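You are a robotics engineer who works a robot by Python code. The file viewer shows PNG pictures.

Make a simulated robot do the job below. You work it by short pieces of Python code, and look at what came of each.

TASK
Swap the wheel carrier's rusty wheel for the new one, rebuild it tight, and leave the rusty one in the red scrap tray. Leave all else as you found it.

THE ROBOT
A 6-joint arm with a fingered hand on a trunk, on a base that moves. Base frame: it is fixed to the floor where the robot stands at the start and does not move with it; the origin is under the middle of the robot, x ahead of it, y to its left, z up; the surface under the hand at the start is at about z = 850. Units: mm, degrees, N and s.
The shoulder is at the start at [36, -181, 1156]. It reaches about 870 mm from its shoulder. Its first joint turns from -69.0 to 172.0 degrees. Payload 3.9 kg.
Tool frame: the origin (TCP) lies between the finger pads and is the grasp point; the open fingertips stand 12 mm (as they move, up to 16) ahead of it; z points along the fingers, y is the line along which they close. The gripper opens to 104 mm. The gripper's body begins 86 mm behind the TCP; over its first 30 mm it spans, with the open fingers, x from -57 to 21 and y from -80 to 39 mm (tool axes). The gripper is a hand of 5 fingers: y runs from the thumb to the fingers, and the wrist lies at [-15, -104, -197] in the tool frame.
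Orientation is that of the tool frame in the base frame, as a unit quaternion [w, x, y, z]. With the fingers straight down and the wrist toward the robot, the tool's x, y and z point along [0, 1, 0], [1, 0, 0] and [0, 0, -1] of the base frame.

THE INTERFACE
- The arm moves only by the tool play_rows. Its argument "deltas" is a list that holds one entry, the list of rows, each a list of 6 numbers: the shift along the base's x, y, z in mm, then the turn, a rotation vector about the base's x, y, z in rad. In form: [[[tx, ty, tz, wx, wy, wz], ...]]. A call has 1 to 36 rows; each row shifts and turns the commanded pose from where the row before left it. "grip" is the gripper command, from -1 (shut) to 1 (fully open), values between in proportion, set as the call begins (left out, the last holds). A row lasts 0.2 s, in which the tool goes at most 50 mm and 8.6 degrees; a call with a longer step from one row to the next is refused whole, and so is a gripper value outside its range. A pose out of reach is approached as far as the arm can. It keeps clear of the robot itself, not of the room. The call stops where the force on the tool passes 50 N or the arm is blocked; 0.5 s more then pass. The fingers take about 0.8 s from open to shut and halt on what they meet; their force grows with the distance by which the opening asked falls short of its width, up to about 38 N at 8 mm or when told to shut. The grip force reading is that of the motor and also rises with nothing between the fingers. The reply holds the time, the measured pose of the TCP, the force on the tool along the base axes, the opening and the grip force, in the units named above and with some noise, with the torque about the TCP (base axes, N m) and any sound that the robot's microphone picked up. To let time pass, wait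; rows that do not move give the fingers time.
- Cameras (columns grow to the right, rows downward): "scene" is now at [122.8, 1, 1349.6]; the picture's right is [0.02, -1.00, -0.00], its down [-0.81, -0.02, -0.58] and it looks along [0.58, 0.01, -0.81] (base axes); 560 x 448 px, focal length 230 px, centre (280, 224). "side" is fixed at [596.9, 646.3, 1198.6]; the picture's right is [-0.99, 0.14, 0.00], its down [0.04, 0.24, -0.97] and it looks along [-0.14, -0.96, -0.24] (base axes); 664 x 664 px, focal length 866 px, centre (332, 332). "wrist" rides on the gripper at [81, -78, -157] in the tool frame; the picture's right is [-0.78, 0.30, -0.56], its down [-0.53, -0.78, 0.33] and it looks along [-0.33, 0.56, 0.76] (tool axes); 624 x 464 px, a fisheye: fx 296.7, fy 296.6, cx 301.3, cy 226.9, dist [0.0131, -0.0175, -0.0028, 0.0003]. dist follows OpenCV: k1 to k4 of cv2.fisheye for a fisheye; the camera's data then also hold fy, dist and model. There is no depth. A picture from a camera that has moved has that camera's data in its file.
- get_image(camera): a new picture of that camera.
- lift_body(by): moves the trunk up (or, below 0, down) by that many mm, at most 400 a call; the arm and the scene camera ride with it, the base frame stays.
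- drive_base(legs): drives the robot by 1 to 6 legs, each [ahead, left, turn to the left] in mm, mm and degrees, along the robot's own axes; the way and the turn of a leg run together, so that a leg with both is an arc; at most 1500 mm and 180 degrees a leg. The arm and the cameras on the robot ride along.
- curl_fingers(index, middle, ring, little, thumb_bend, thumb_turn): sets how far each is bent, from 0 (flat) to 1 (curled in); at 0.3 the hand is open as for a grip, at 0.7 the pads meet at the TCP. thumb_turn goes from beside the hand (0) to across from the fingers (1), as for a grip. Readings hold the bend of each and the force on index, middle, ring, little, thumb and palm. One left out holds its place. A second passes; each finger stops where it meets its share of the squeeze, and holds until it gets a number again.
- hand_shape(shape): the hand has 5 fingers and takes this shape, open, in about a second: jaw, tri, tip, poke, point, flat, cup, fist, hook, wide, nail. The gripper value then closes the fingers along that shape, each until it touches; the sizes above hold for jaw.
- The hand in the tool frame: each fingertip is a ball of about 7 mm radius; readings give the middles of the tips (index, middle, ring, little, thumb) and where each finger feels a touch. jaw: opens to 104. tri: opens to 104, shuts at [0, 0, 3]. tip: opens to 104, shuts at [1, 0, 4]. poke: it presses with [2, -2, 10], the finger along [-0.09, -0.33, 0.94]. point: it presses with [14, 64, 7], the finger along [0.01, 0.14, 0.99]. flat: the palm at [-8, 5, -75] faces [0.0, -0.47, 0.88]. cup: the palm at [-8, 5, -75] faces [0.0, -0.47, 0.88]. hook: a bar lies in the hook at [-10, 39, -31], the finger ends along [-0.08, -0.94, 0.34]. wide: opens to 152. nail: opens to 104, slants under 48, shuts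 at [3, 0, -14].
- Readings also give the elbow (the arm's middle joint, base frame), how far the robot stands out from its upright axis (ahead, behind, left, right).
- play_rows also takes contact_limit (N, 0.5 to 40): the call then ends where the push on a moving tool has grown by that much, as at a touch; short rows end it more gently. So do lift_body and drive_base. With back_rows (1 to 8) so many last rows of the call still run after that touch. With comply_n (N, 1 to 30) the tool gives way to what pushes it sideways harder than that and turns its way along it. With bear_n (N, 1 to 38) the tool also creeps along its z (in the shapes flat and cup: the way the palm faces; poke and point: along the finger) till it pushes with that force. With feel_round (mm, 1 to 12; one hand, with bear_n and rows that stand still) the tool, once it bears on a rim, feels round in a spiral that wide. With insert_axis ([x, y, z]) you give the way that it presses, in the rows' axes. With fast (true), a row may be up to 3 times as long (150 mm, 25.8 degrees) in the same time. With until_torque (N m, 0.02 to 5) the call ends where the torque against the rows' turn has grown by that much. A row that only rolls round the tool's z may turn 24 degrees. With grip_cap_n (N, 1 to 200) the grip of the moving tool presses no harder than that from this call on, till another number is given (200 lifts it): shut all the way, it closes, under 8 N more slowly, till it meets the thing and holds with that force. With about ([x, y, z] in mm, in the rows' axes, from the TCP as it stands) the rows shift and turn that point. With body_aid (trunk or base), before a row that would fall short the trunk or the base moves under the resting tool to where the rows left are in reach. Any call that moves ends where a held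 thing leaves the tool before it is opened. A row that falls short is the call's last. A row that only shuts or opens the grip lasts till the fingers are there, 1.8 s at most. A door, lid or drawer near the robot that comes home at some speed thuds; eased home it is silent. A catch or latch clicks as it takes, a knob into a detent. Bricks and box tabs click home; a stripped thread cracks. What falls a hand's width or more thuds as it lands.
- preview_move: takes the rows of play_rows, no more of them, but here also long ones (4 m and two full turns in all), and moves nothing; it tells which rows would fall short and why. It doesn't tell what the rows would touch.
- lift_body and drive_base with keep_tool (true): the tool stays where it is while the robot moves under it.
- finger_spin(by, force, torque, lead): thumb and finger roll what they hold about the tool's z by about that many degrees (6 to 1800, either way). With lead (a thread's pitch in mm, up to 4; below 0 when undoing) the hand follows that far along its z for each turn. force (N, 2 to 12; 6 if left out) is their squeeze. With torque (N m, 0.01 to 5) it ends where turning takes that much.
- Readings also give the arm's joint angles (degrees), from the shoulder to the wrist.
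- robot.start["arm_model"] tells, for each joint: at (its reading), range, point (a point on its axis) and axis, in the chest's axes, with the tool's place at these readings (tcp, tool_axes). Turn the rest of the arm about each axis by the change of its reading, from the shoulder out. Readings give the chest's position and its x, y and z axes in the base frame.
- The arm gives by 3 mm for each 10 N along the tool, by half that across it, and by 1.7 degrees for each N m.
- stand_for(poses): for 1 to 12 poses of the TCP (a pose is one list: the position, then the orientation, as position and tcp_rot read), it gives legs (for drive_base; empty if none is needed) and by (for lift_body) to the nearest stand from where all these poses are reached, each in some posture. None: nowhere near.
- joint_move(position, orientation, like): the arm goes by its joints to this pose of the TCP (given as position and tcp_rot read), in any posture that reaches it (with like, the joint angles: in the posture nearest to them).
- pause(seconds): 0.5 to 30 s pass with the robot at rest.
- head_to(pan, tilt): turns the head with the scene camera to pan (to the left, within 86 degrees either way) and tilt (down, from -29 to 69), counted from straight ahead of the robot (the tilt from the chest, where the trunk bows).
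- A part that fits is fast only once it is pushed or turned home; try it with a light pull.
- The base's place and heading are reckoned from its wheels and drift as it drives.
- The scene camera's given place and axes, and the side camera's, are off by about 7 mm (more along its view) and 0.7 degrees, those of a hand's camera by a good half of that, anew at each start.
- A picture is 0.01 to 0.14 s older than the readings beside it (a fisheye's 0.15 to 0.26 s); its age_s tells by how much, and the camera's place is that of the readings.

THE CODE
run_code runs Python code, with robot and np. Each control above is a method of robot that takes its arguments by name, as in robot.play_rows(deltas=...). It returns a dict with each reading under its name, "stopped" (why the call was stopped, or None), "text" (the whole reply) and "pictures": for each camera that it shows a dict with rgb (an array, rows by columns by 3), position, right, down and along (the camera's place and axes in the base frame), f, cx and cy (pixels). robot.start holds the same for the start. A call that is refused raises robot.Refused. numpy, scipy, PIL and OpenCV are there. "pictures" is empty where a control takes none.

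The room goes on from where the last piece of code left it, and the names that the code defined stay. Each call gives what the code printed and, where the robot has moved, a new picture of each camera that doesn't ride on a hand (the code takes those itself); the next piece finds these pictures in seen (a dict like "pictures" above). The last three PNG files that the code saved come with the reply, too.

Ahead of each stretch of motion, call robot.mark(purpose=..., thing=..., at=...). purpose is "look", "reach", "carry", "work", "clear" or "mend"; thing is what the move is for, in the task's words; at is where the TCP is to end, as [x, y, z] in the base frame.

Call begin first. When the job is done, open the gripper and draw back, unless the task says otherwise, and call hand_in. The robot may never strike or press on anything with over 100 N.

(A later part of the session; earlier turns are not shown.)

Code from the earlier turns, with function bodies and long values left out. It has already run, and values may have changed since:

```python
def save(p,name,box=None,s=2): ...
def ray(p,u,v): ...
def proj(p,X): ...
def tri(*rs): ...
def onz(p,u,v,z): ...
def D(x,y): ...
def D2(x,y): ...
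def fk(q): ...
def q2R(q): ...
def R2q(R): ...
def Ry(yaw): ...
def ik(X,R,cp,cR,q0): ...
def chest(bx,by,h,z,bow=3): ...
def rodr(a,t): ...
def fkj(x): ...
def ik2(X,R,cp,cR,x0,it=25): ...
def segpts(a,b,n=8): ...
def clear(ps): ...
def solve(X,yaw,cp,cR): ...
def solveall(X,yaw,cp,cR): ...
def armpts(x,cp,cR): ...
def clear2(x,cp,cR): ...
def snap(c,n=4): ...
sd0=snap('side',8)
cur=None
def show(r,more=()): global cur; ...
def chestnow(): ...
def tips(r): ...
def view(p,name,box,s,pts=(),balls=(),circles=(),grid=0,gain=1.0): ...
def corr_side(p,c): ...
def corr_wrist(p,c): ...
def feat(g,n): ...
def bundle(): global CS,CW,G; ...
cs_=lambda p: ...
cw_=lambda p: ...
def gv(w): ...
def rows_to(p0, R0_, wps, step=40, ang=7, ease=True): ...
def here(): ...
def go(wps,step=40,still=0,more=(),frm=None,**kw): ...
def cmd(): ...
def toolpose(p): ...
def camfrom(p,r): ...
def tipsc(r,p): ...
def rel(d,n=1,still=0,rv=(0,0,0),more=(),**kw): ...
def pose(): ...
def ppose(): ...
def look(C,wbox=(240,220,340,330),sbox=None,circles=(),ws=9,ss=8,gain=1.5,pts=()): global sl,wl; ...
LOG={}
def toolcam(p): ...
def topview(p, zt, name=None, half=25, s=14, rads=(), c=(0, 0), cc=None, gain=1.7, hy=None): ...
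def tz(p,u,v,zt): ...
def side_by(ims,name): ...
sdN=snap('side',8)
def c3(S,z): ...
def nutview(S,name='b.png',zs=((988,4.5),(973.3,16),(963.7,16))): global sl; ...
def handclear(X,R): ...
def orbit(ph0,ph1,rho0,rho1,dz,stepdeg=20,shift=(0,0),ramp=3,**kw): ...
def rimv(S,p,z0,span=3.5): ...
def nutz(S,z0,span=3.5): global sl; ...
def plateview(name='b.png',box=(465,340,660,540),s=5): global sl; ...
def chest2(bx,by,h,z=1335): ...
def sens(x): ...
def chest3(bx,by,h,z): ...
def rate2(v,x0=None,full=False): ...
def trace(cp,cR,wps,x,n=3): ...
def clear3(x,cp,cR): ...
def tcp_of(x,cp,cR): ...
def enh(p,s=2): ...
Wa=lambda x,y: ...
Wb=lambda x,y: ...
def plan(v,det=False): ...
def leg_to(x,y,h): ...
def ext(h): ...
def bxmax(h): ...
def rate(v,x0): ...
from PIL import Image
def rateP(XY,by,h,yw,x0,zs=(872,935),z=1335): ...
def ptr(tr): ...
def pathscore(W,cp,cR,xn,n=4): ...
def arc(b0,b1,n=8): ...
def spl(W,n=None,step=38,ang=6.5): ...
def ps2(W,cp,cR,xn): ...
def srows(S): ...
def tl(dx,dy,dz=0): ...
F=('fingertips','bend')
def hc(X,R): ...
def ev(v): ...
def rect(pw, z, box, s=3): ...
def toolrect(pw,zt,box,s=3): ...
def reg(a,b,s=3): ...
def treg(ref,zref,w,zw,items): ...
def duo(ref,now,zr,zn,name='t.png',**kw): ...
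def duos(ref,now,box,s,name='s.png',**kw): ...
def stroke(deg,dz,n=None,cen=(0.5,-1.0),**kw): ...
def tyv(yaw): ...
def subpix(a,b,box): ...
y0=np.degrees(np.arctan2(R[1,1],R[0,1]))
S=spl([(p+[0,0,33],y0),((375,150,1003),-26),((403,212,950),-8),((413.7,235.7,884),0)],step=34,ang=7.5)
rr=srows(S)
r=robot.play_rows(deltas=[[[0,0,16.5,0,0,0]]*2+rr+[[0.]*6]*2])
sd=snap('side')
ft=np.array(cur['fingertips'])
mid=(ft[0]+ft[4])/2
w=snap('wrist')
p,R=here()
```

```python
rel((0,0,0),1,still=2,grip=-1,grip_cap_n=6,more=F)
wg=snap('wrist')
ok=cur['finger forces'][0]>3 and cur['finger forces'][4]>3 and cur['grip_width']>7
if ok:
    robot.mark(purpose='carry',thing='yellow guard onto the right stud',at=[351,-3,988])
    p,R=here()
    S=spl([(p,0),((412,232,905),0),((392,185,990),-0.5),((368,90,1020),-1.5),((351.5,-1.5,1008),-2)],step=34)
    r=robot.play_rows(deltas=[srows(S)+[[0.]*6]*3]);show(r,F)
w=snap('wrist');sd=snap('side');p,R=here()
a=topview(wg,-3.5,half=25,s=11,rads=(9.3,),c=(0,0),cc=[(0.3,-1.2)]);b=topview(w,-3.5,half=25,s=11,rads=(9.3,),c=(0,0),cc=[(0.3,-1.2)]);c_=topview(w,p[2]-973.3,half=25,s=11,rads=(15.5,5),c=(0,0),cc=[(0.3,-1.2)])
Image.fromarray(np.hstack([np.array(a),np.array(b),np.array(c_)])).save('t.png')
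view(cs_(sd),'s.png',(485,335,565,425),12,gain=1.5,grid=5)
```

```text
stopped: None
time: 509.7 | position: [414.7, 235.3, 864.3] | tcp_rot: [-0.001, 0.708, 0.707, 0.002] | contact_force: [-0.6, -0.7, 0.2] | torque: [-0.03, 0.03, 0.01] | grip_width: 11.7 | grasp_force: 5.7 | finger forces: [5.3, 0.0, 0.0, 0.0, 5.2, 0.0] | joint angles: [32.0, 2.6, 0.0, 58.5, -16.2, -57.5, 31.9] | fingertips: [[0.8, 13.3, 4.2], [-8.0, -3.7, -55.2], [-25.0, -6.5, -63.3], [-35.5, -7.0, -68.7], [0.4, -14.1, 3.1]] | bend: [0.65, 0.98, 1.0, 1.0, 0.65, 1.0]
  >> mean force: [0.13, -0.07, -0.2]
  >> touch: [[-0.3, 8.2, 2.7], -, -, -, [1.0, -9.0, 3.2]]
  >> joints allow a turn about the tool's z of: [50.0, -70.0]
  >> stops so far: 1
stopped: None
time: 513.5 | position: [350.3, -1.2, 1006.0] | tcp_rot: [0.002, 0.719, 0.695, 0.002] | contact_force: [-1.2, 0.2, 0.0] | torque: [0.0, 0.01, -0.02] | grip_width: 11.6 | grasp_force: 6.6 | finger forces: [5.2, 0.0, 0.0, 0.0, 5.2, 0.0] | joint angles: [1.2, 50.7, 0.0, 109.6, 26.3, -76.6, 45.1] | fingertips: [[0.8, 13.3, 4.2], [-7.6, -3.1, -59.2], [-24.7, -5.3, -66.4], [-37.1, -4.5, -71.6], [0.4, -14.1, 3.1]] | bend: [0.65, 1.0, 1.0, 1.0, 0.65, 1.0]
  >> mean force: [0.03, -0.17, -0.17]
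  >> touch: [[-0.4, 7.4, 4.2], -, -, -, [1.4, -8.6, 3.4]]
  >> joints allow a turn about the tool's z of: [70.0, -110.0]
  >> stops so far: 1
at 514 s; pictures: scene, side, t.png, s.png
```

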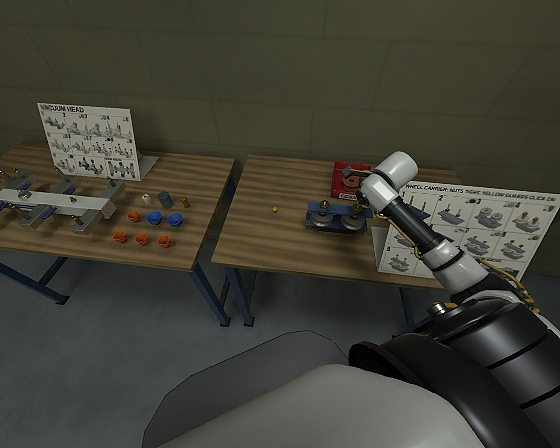

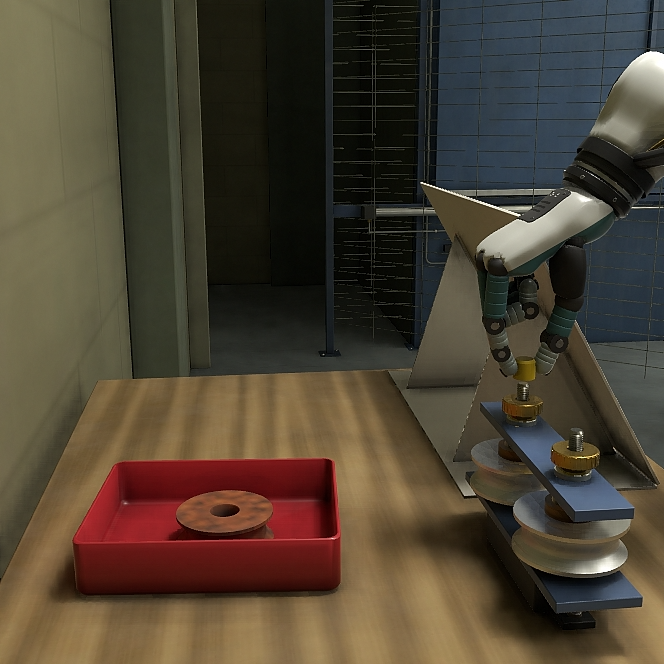

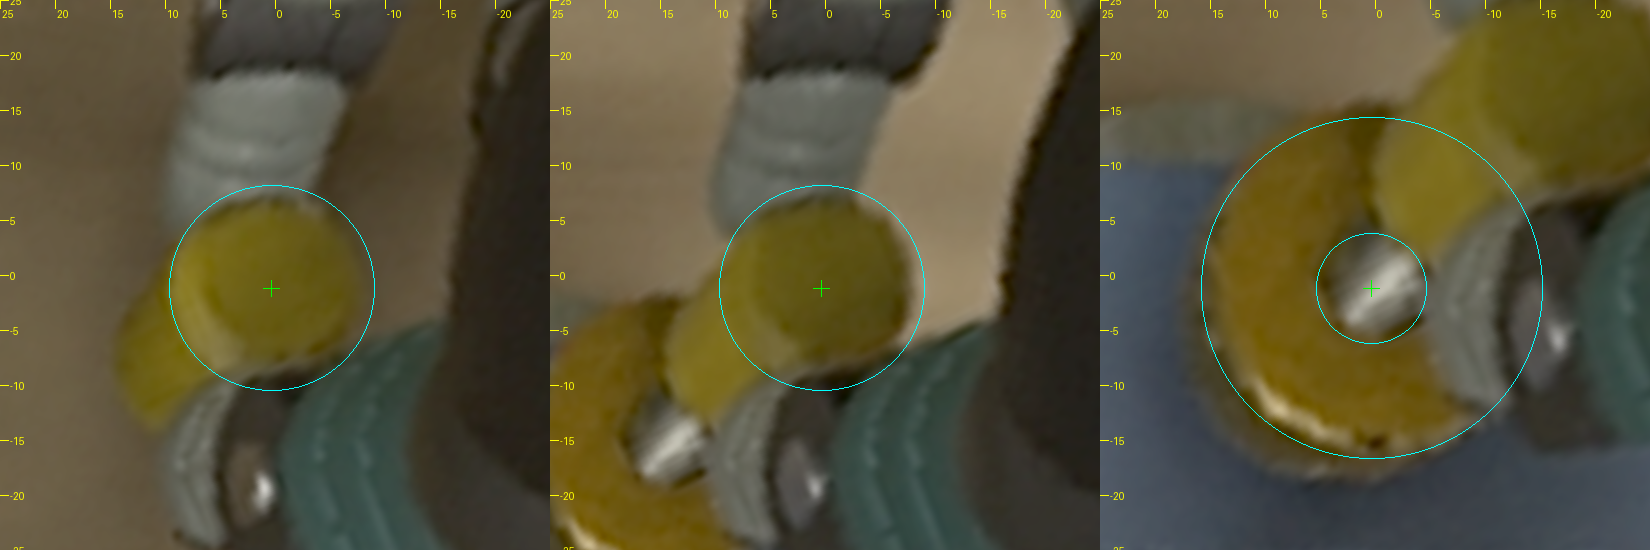

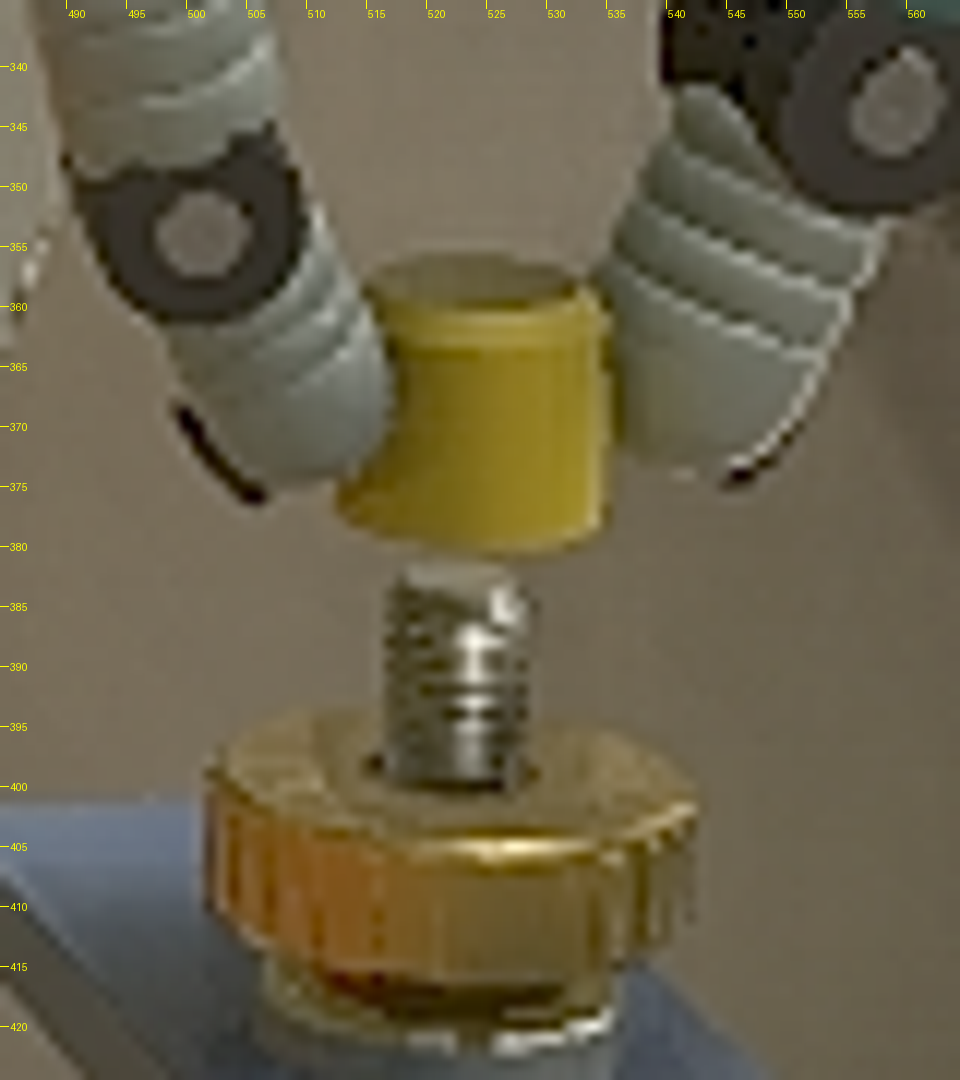

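```python
robot.mark(purpose='work',thing='yellow guard: press onto the right stud till it clicks',at=[350,-2,989])
rows=[[0.1,-0.2,-2.,0,0,0]]*2+[[0,0,-1.5,0,0,0]]*12
show(robot.play_rows(deltas=[rows],contact_limit=10,grip=-1,grip_cap_n=11),F)
sd=snap('side');w=snap('wrist')
duos(sd0,sd,(485,345,565,430),9)
```

```text
stopped: None
time: 516.8 | position: [351.3, -0.9, 989.1] | tcp_rot: [0.004, 0.719, 0.695, 0.004] | contact_force: [-3.4, 0.3, 8.2] | torque: [-0.01, 0.02, 0.0] | grip_width: 10.3 | grasp_force: 11.2 | finger forces: [11.0, 0.1, 0.0, 0.1, 12.7, 0.0] | joint angles: [1.0, 48.1, 0.0, 107.4, 24.0, -74.7, 43.5] | fingertips: [[1.1, 12.1, 4.3], [-7.6, -3.1, -59.2], [-25.4, -4.3, -65.0], [-37.1, -4.5, -71.6], [0.4, -14.1, 3.1]] | bend: [0.66, 1.0, 1.0, 1.0, 0.65, 1.0]
  >> touch: [[0.1, 8.1, 4.1], -, -, -, [-0.4, -9.3, 3.1]]
  >> joints allow a turn about the tool's z of: [80.0, -120.0]
  >> heard: snap
  >> stops so far: 1
at 517 s; pictures: scene, side, s.png
```

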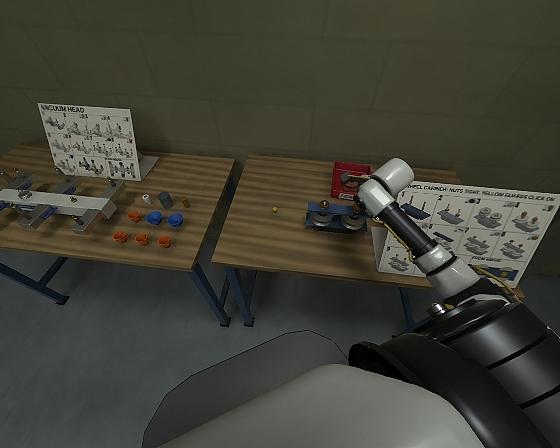

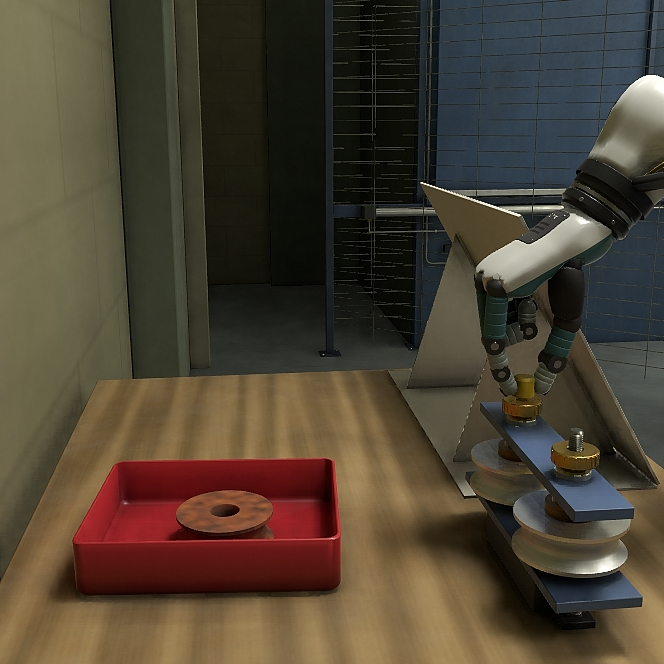

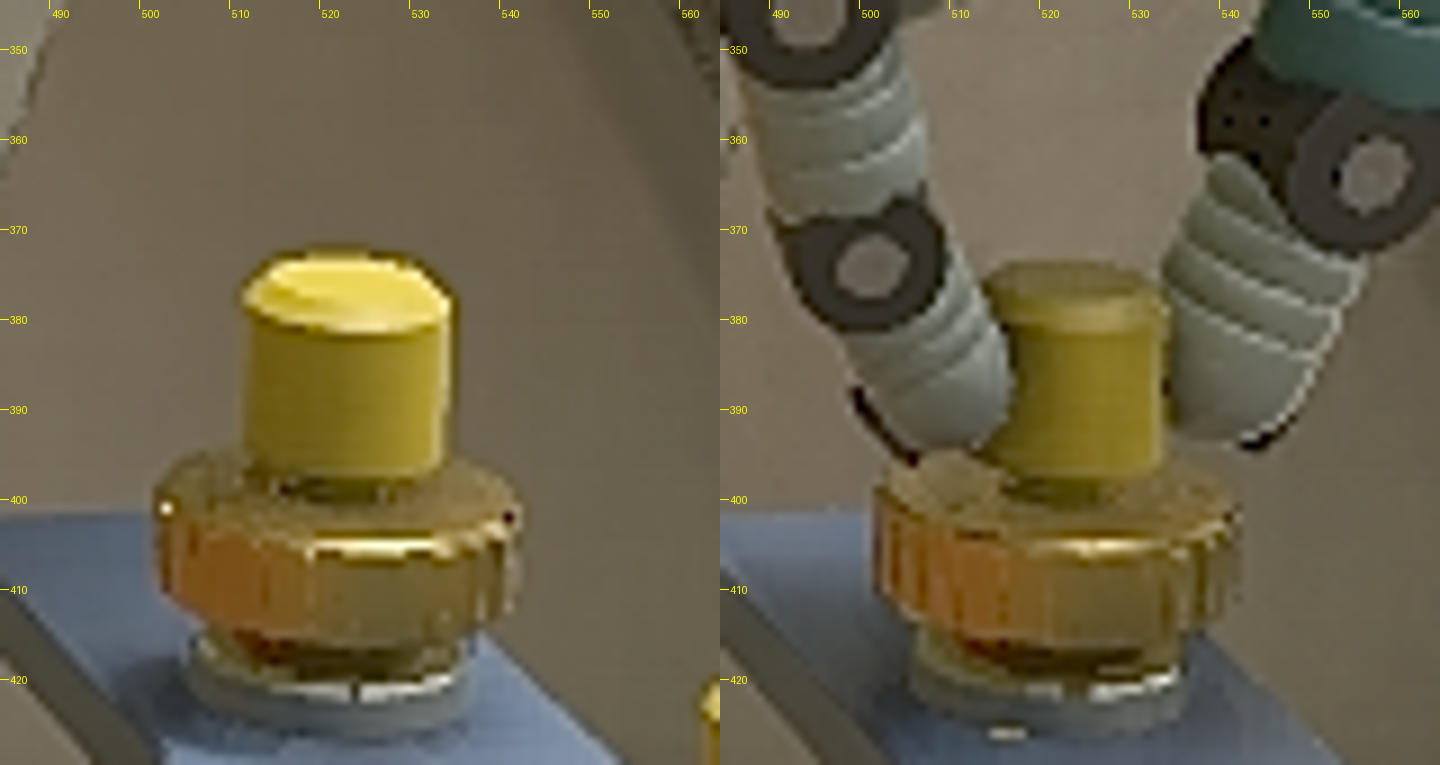

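```python
rel((-0.5,0,3.4),3,still=2,grip=-1,grip_cap_n=7)
def mf():
    m=[l for l in cur['text'].split('\n') if l.startswith('mean force')]
    return np.array(eval(m[0].split(':')[1])) if m else np.array(cur['contact_force'])
for i in range(3):
    if mf()[2]<-1.3: break
    rel((0,0,0.6),1,still=2)
sd=snap('side');duos(sd0,sd,(485,345,565,430),9)
```

```text
stopped: None
time: 517.9 | position: [349.2, -1.8, 991.1] | tcp_rot: [0.003, 0.719, 0.695, 0.002] | contact_force: [-1.2, -1.0, 3.2] | torque: [0.0, 0.0, 0.0] | grip_width: 11.5 | grasp_force: 7.1 | finger forces: [7.0, 0.0, 0.1, 0.1, 7.3, 0.1] | joint angles: [0.7, 48.6, 0.0, 107.8, 24.4, -74.8, 43.9]
  >> mean force: [-0.51, 0.0, 3.53]
  >> touch: [[0.4, 7.7, 3.8], -, -, -, [0.7, -8.8, 2.3]]
  >> joints allow a turn about the tool's z of: [80.0, -120.0]
  >> stops so far: 1
stopped: None
time: 518.6 | position: [349.2, -1.8, 991.1] | tcp_rot: [0.003, 0.719, 0.695, 0.002] | contact_force: [-0.6, 0.5, 3.2] | torque: [0.02, -0.01, -0.01] | grip_width: 11.4 | grasp_force: 7.3 | finger forces: [7.0, 0.0, 0.1, 0.0, 7.4, 0.0] | joint angles: [0.7, 48.6, 0.0, 107.8, 24.4, -74.8, 43.9]
  >> mean force: [-0.79, 0.03, 2.81]
  >> touch: [[0.3, 8.6, 4.5], -, -, -, [0.1, -8.6, 1.8]]
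  >> joints allow a turn about the tool's z of: [80.0, -120.0]
  >> stops so far: 1
stopped: None
time: 519.3 | position: [349.4, -1.9, 991.5] | tcp_rot: [0.001, 0.719, 0.695, 0.002] | contact_force: [-0.6, 0.7, 1.7] | torque: [0.01, -0.01, -0.03] | grip_width: 11.2 | grasp_force: 6.5 | finger forces: [6.6, 0.0, 0.0, 0.1, 7.3, 0.1] | joint angles: [0.8, 48.6, 0.0, 107.8, 24.5, -74.9, 43.9]
  >> mean force: [-0.19, 0.04, 2.0]
  >> touch: [[1.3, 8.0, 4.1], -, -, -, [0.6, -9.2, 3.2]]
  >> joints allow a turn about the tool's z of: [80.0, -120.0]
  >> stops so far: 1
stopped: None
time: 520.2 | position: [349.1, -1.9, 991.5] | tcp_rot: [0.001, 0.719, 0.695, 0.002] | contact_force: [-0.3, 0.1, 1.7] | torque: [-0.03, 0.0, -0.04] | grip_width: 11.1 | grasp_force: 7.2 | finger forces: [7.5, 0.1, 0.1, 0.1, 6.9, 0.0] | joint angles: [0.6, 48.8, 0.0, 108.0, 24.6, -74.9, 44.1]
  >> mean force: [0.22, -0.2, 2.07]
  >> touch: [[1.5, 8.5, 3.8], -, -, -, [1.4, -9.2, 3.5]]
  >> joints allow a turn about the tool's z of: [80.0, -120.0]
  >> stops so far: 1
at 520 s; pictures: scene, side, s.png
```

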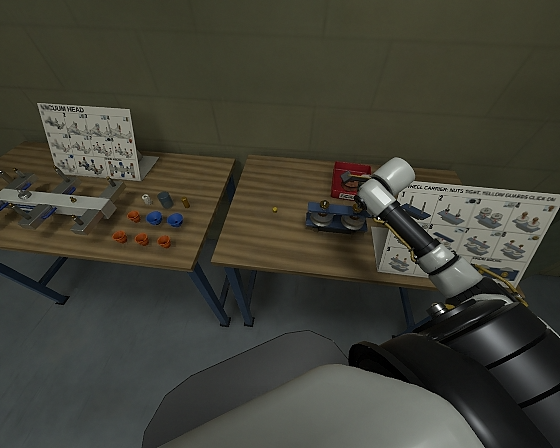

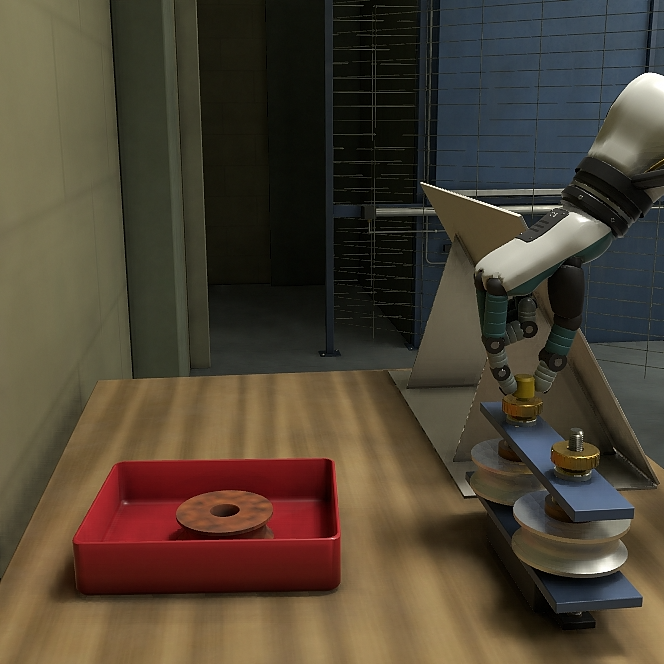

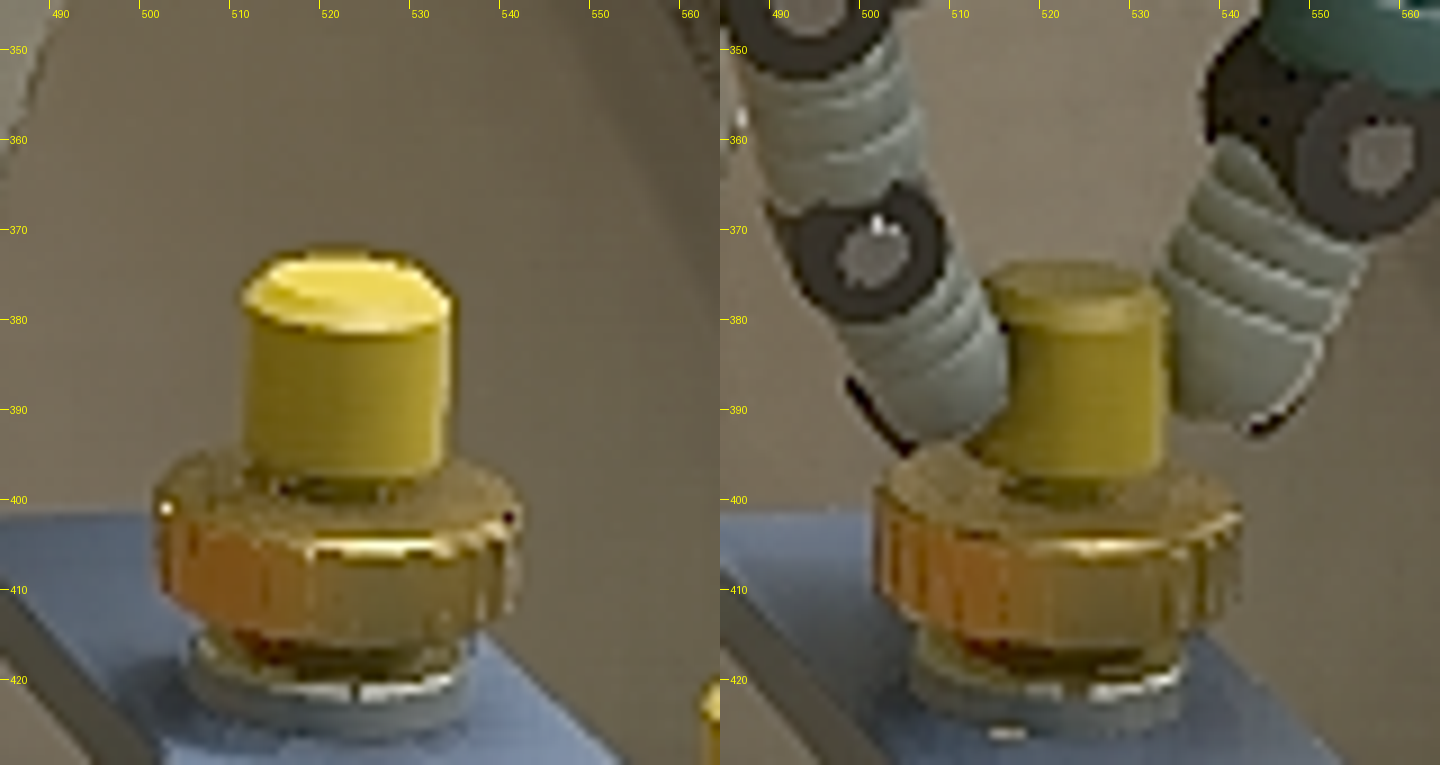

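```python
rel((0,0,3.2),3,still=2)
sd=snap('side');duos(sd0,sd,(485,345,565,430),9)
```

```text
stopped: None
time: 521.3 | position: [351.0, -1.0, 992.1] | tcp_rot: [0.001, 0.719, 0.695, 0.002] | contact_force: [-1.3, -0.1, -3.5] | torque: [0.02, 0.02, 0.0] | grip_width: 10.5 | grasp_force: 6.5 | finger forces: [5.9, 0.1, 0.0, 0.0, 6.7, 0.0] | joint angles: [0.7, 49.1, 0.0, 108.1, 24.9, -75.2, 44.1]
  >> mean force: [-1.14, 0.59, -3.28]
  >> touch: [[0.7, 6.7, 4.1], -, -, -, [1.0, -8.7, 3.6]]
  >> joints allow a turn about the tool's z of: [80.0, -120.0]
  >> stops so far: 1
at 521 s; pictures: scene, side, s.png
```

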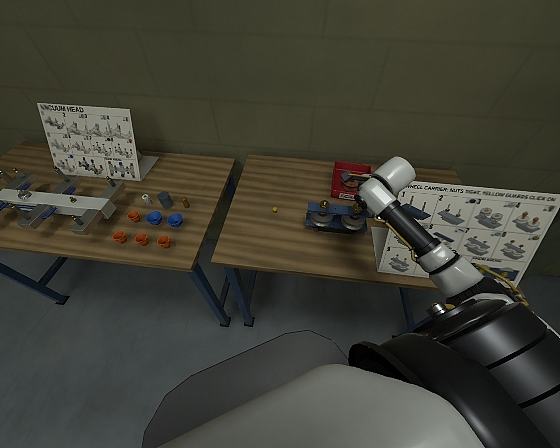

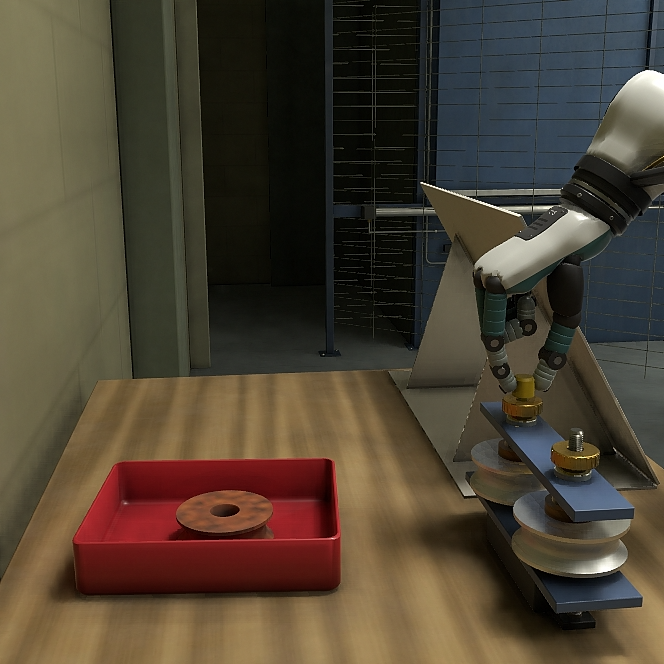

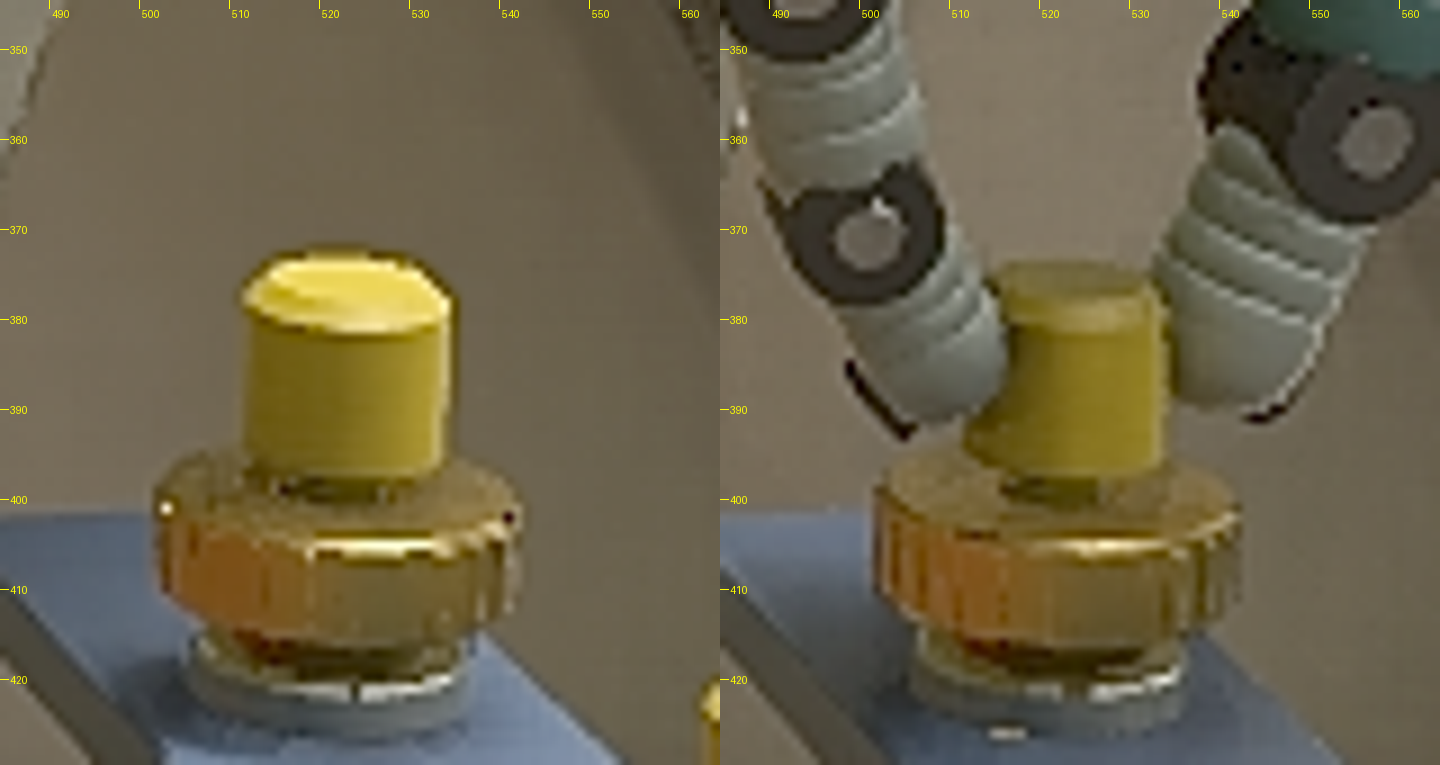

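```python
robot.mark(purpose='clear',thing='yellow guard on the right stud',at=[351,-1,1016])
rel((0,0,-1),1,still=1,grip=gv(32))
p,R=here();y0=np.degrees(np.arctan2(R[1,1],R[0,1]))
robot.mark(purpose='reach',thing='yellow guard for the left stud',at=[415,283.8,864])
S=spl([(p+[0,0,24],y0),((368,70,1024),-1.5),((395,190,990),-0.7),((411,265,925),0),((414.3,283.3,880),0)],step=36)
rr=srows(S);rr[0]=list(np.array(rr[0])-np.array([0,0,24,0,0,0.]))
r=robot.play_rows(deltas=[[[0,0,12.,0,0,0]]*2+rr+[[0.]*6]*3]);show(r,F)
w=snap('wrist');sd=snap('side');p,R=here()
topview(w,p[2]-867.5,'t.png',half=25,s=14,rads=(9.3,),c=(0,0),cc=[(0.5,-1)])
duos(sd0,sd,(485,345,565,430),9)
```

```text
stopped: None
time: 522.2 | position: [349.6, -1.1, 992.5] | tcp_rot: [0.001, 0.719, 0.695, 0.002] | contact_force: [-0.3, -0.2, -0.9] | torque: [0.01, 0.01, 0.01] | grip_width: 32.6 | grasp_force: 0.0 | finger forces: [0.1, 0.1, 0.0, 0.0, 0.0, 0.0] | joint angles: [0.8, 48.9, 0.0, 108.2, 24.7, -75.3, 44.1]
  >> joints allow a turn about the tool's z of: [80.0, -120.0]
  >> stops so far: 1
stopped: None
time: 526.6 | position: [416.3, 283.7, 880.1] | tcp_rot: [0.001, 0.709, 0.705, -0.002] | contact_force: [0.9, 0.1, 0.4] | torque: [0.01, 0.01, -0.05] | grip_width: 31.6 | grasp_force: 0.0 | finger forces: [0.1, 0.0, 0.0, 0.0, 0.1, 0.0] | joint angles: [36.9, -1.9, 0.0, 52.9, -22.0, -58.3, 35.1] | fingertips: [[0.8, 23.1, 4.7], [-8.3, -4.5, -47.7], [-25.5, -5.8, -56.3], [-35.8, -7.9, -62.4], [0.4, -24.2, 3.4]] | bend: [0.57, 0.93, 0.95, 0.96, 0.59, 1.0]
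  >> mean force: [0.14, 0.41, -0.2]
  >> joints allow a turn about the tool's z of: [40.0, -70.0]
  >> stops so far: 1
at 527 s; pictures: scene, side, t.png, s.png
```

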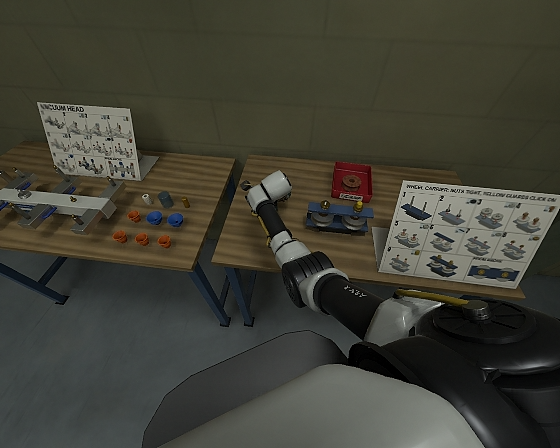

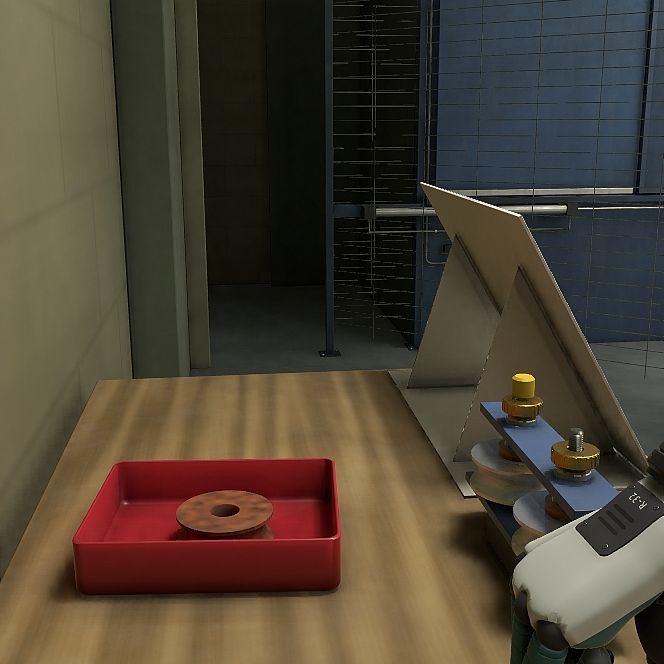

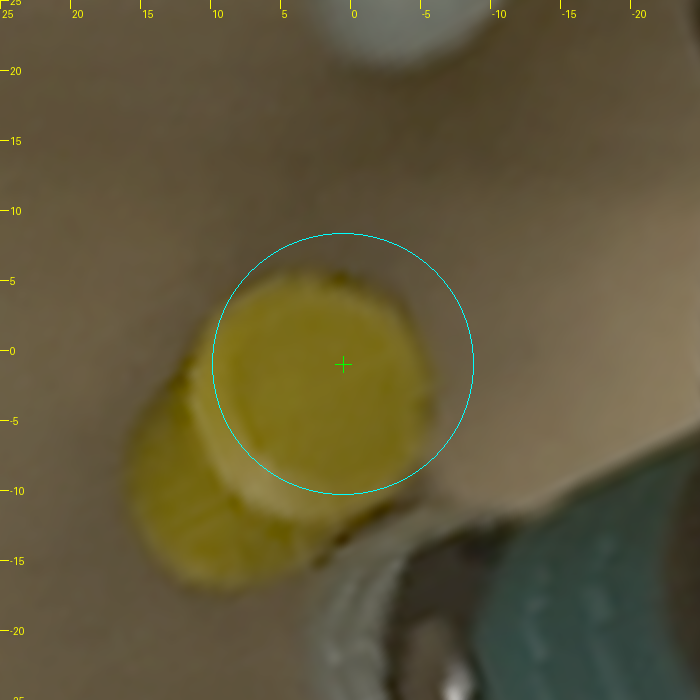

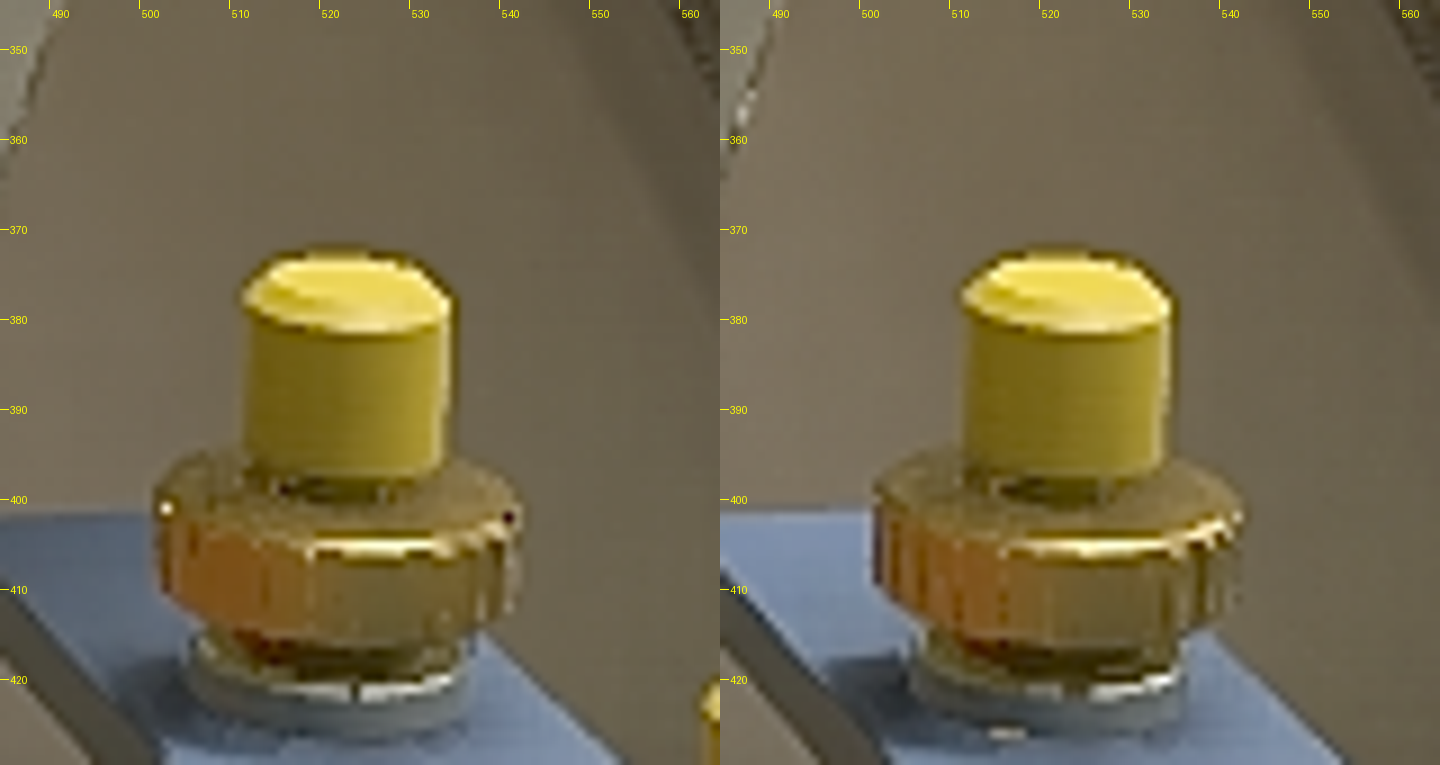

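```python
rel(tl(1.5,-1.8,-16),3,still=2,more=F)
w=snap('wrist');p,R=here()
duo(LOG['gR']['w'],w,-4.4,-4.4,half=25,s=14,rads=(9.3,),c=(0,0),cc=[(0.3,-0.8)])
```

```text
stopped: None
time: 527.7 | position: [413.7, 285.4, 864.7] | tcp_rot: [0.0, 0.709, 0.705, -0.003] | contact_force: [-0.4, 0.8, 0.2] | torque: [0.01, 0.0, 0.04] | grip_width: 31.6 | grasp_force: 0.1 | finger forces: [0.0, 0.0, 0.0, 0.0, 0.0, 0.0] | joint angles: [37.1, -2.1, 0.0, 49.6, -22.9, -55.5, 36.6] | fingertips: [[0.8, 23.1, 4.7], [-8.3, -4.5, -47.7], [-25.5, -5.8, -56.3], [-35.8, -7.9, -62.4], [0.4, -24.2, 3.4]] | bend: [0.57, 0.93, 0.95, 0.96, 0.59, 1.0]
  >> mean force: [0.26, -0.05, -0.12]
  >> joints allow a turn about the tool's z of: [40.0, -70.0]
  >> stops so far: 1
at 528 s; pictures: scene, side, t.png
```

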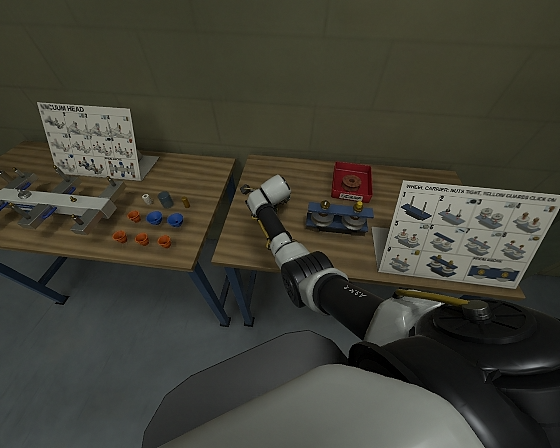

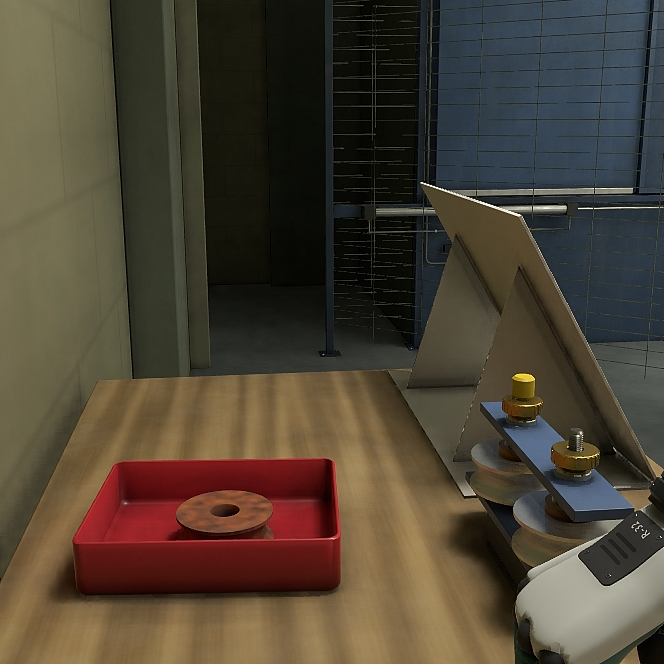

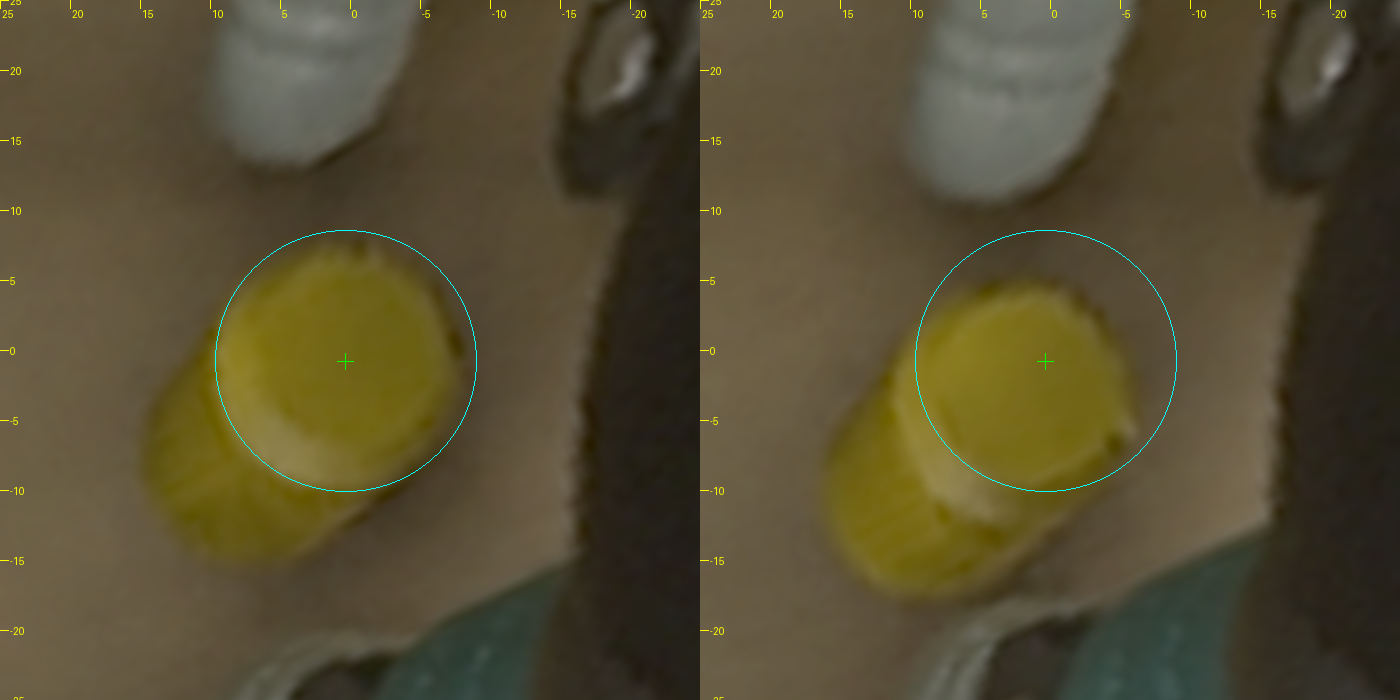

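```python
rel(tl(0.2,-0.6,-1.2),1,still=1)
rel((0,0,0),1,still=2,grip=-1,grip_cap_n=6,more=F)
wg=snap('wrist')
ok=cur['finger forces'][0]>3 and cur['finger forces'][4]>3 and cur['grip_width']>7
if ok:
    robot.mark(purpose='carry',thing='yellow guard onto the left stud',at=[354,108,989])
    p,R=here()
    S=spl([(p,0),((411,281,905),0),((390,225,985),0),((368,160,1014),0),((354.5,108,1008),0)],step=32)
    r=robot.play_rows(deltas=[srows(S)+[[0.]*6]*3]);show(r,F)
w=snap('wrist');sd=snap('side');p,R=here()
a=topview(wg,-3.5,half=25,s=11,rads=(9.3,),c=(0,0),cc=[(0.3,-1.2)]);b=topview(w,-3.5,half=25,s=11,rads=(9.3,),c=(0,0),cc=[(0.3,-1.2)]);c_=topview(w,p[2]-973.3,half=25,s=11,rads=(15.5,5),c=(0,0),cc=[(0.3,-1.2)])
Image.fromarray(np.hstack([np.array(a),np.array(b),np.array(c_)])).save('t.png')
view(cs_(sd),'s.png',(535,380,625,480),11,gain=1.5,grid=5)
```

```text
stopped: None
time: 528.2 | position: [413.8, 286.3, 865.0] | tcp_rot: [0.0, 0.709, 0.705, -0.003] | contact_force: [-0.3, 0.3, -0.4] | torque: [0.02, -0.04, 0.0] | grip_width: 31.6 | grasp_force: 0.1 | finger forces: [0.1, 0.0, 0.0, 0.1, 0.0, 0.1] | joint angles: [37.0, -2.2, 0.0, 49.6, -23.0, -55.4, 36.7]
  >> joints allow a turn about the tool's z of: [40.0, -70.0]
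  >> stops so far: 1
stopped: None
time: 530.4 | position: [413.7, 286.3, 865.1] | tcp_rot: [0.0, 0.709, 0.705, -0.003] | contact_force: [-0.3, -0.5, 0.2] | torque: [0.01, -0.01, -0.01] | grip_width: 11.3 | grasp_force: 5.9 | finger forces: [5.3, 0.1, 0.0, 0.1, 5.3, 0.1] | joint angles: [37.0, -2.2, 0.0, 49.6, -23.0, -55.4, 36.7] | fingertips: [[0.9, 13.2, 4.5], [-8.2, -3.2, -56.6], [-24.8, -5.7, -64.9], [-35.4, -7.3, -68.8], [0.1, -13.7, 2.2]] | bend: [0.64, 0.99, 1.0, 1.0, 0.66, 1.0]
  >> mean force: [0.1, 0.16, 0.13]
  >> touch: [[-0.3, 8.4, 2.9], -, -, -, [0.8, -8.8, 3.3]]
  >> joints allow a turn about the tool's z of: [40.0, -70.0]
  >> stops so far: 1
stopped: None
time: 533.1 | position: [355.3, 107.4, 1007.2] | tcp_rot: [0.002, 0.706, 0.708, 0.0] | contact_force: [0.4, -0.5, -0.8] | torque: [0.02, -0.01, 0.0] | grip_width: 14.1 | grasp_force: 6.1 | finger forces: [5.9, 0.0, 0.0, 0.0, 5.8, 0.0] | joint angles: [17.8, 22.2, 0.0, 104.9, 4.9, -89.3, 28.5] | fingertips: [[1.3, 13.1, 4.1], [-7.8, -2.8, -59.1], [-24.8, -4.6, -66.0], [-36.0, -6.1, -70.4], [0.1, -13.7, 2.2]] | bend: [0.65, 1.0, 1.0, 1.0, 0.65, 1.0]
  >> mean force: [-0.14, 0.02, -0.03]
  >> touch: [[1.2, 9.2, 3.5], -, -, -, [0.0, -7.8, 2.6]]
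  >> joints allow a turn about the tool's z of: [80.0, -110.0]
  >> stops so far: 1
at 533 s; pictures: scene, side, t.png, s.png
```

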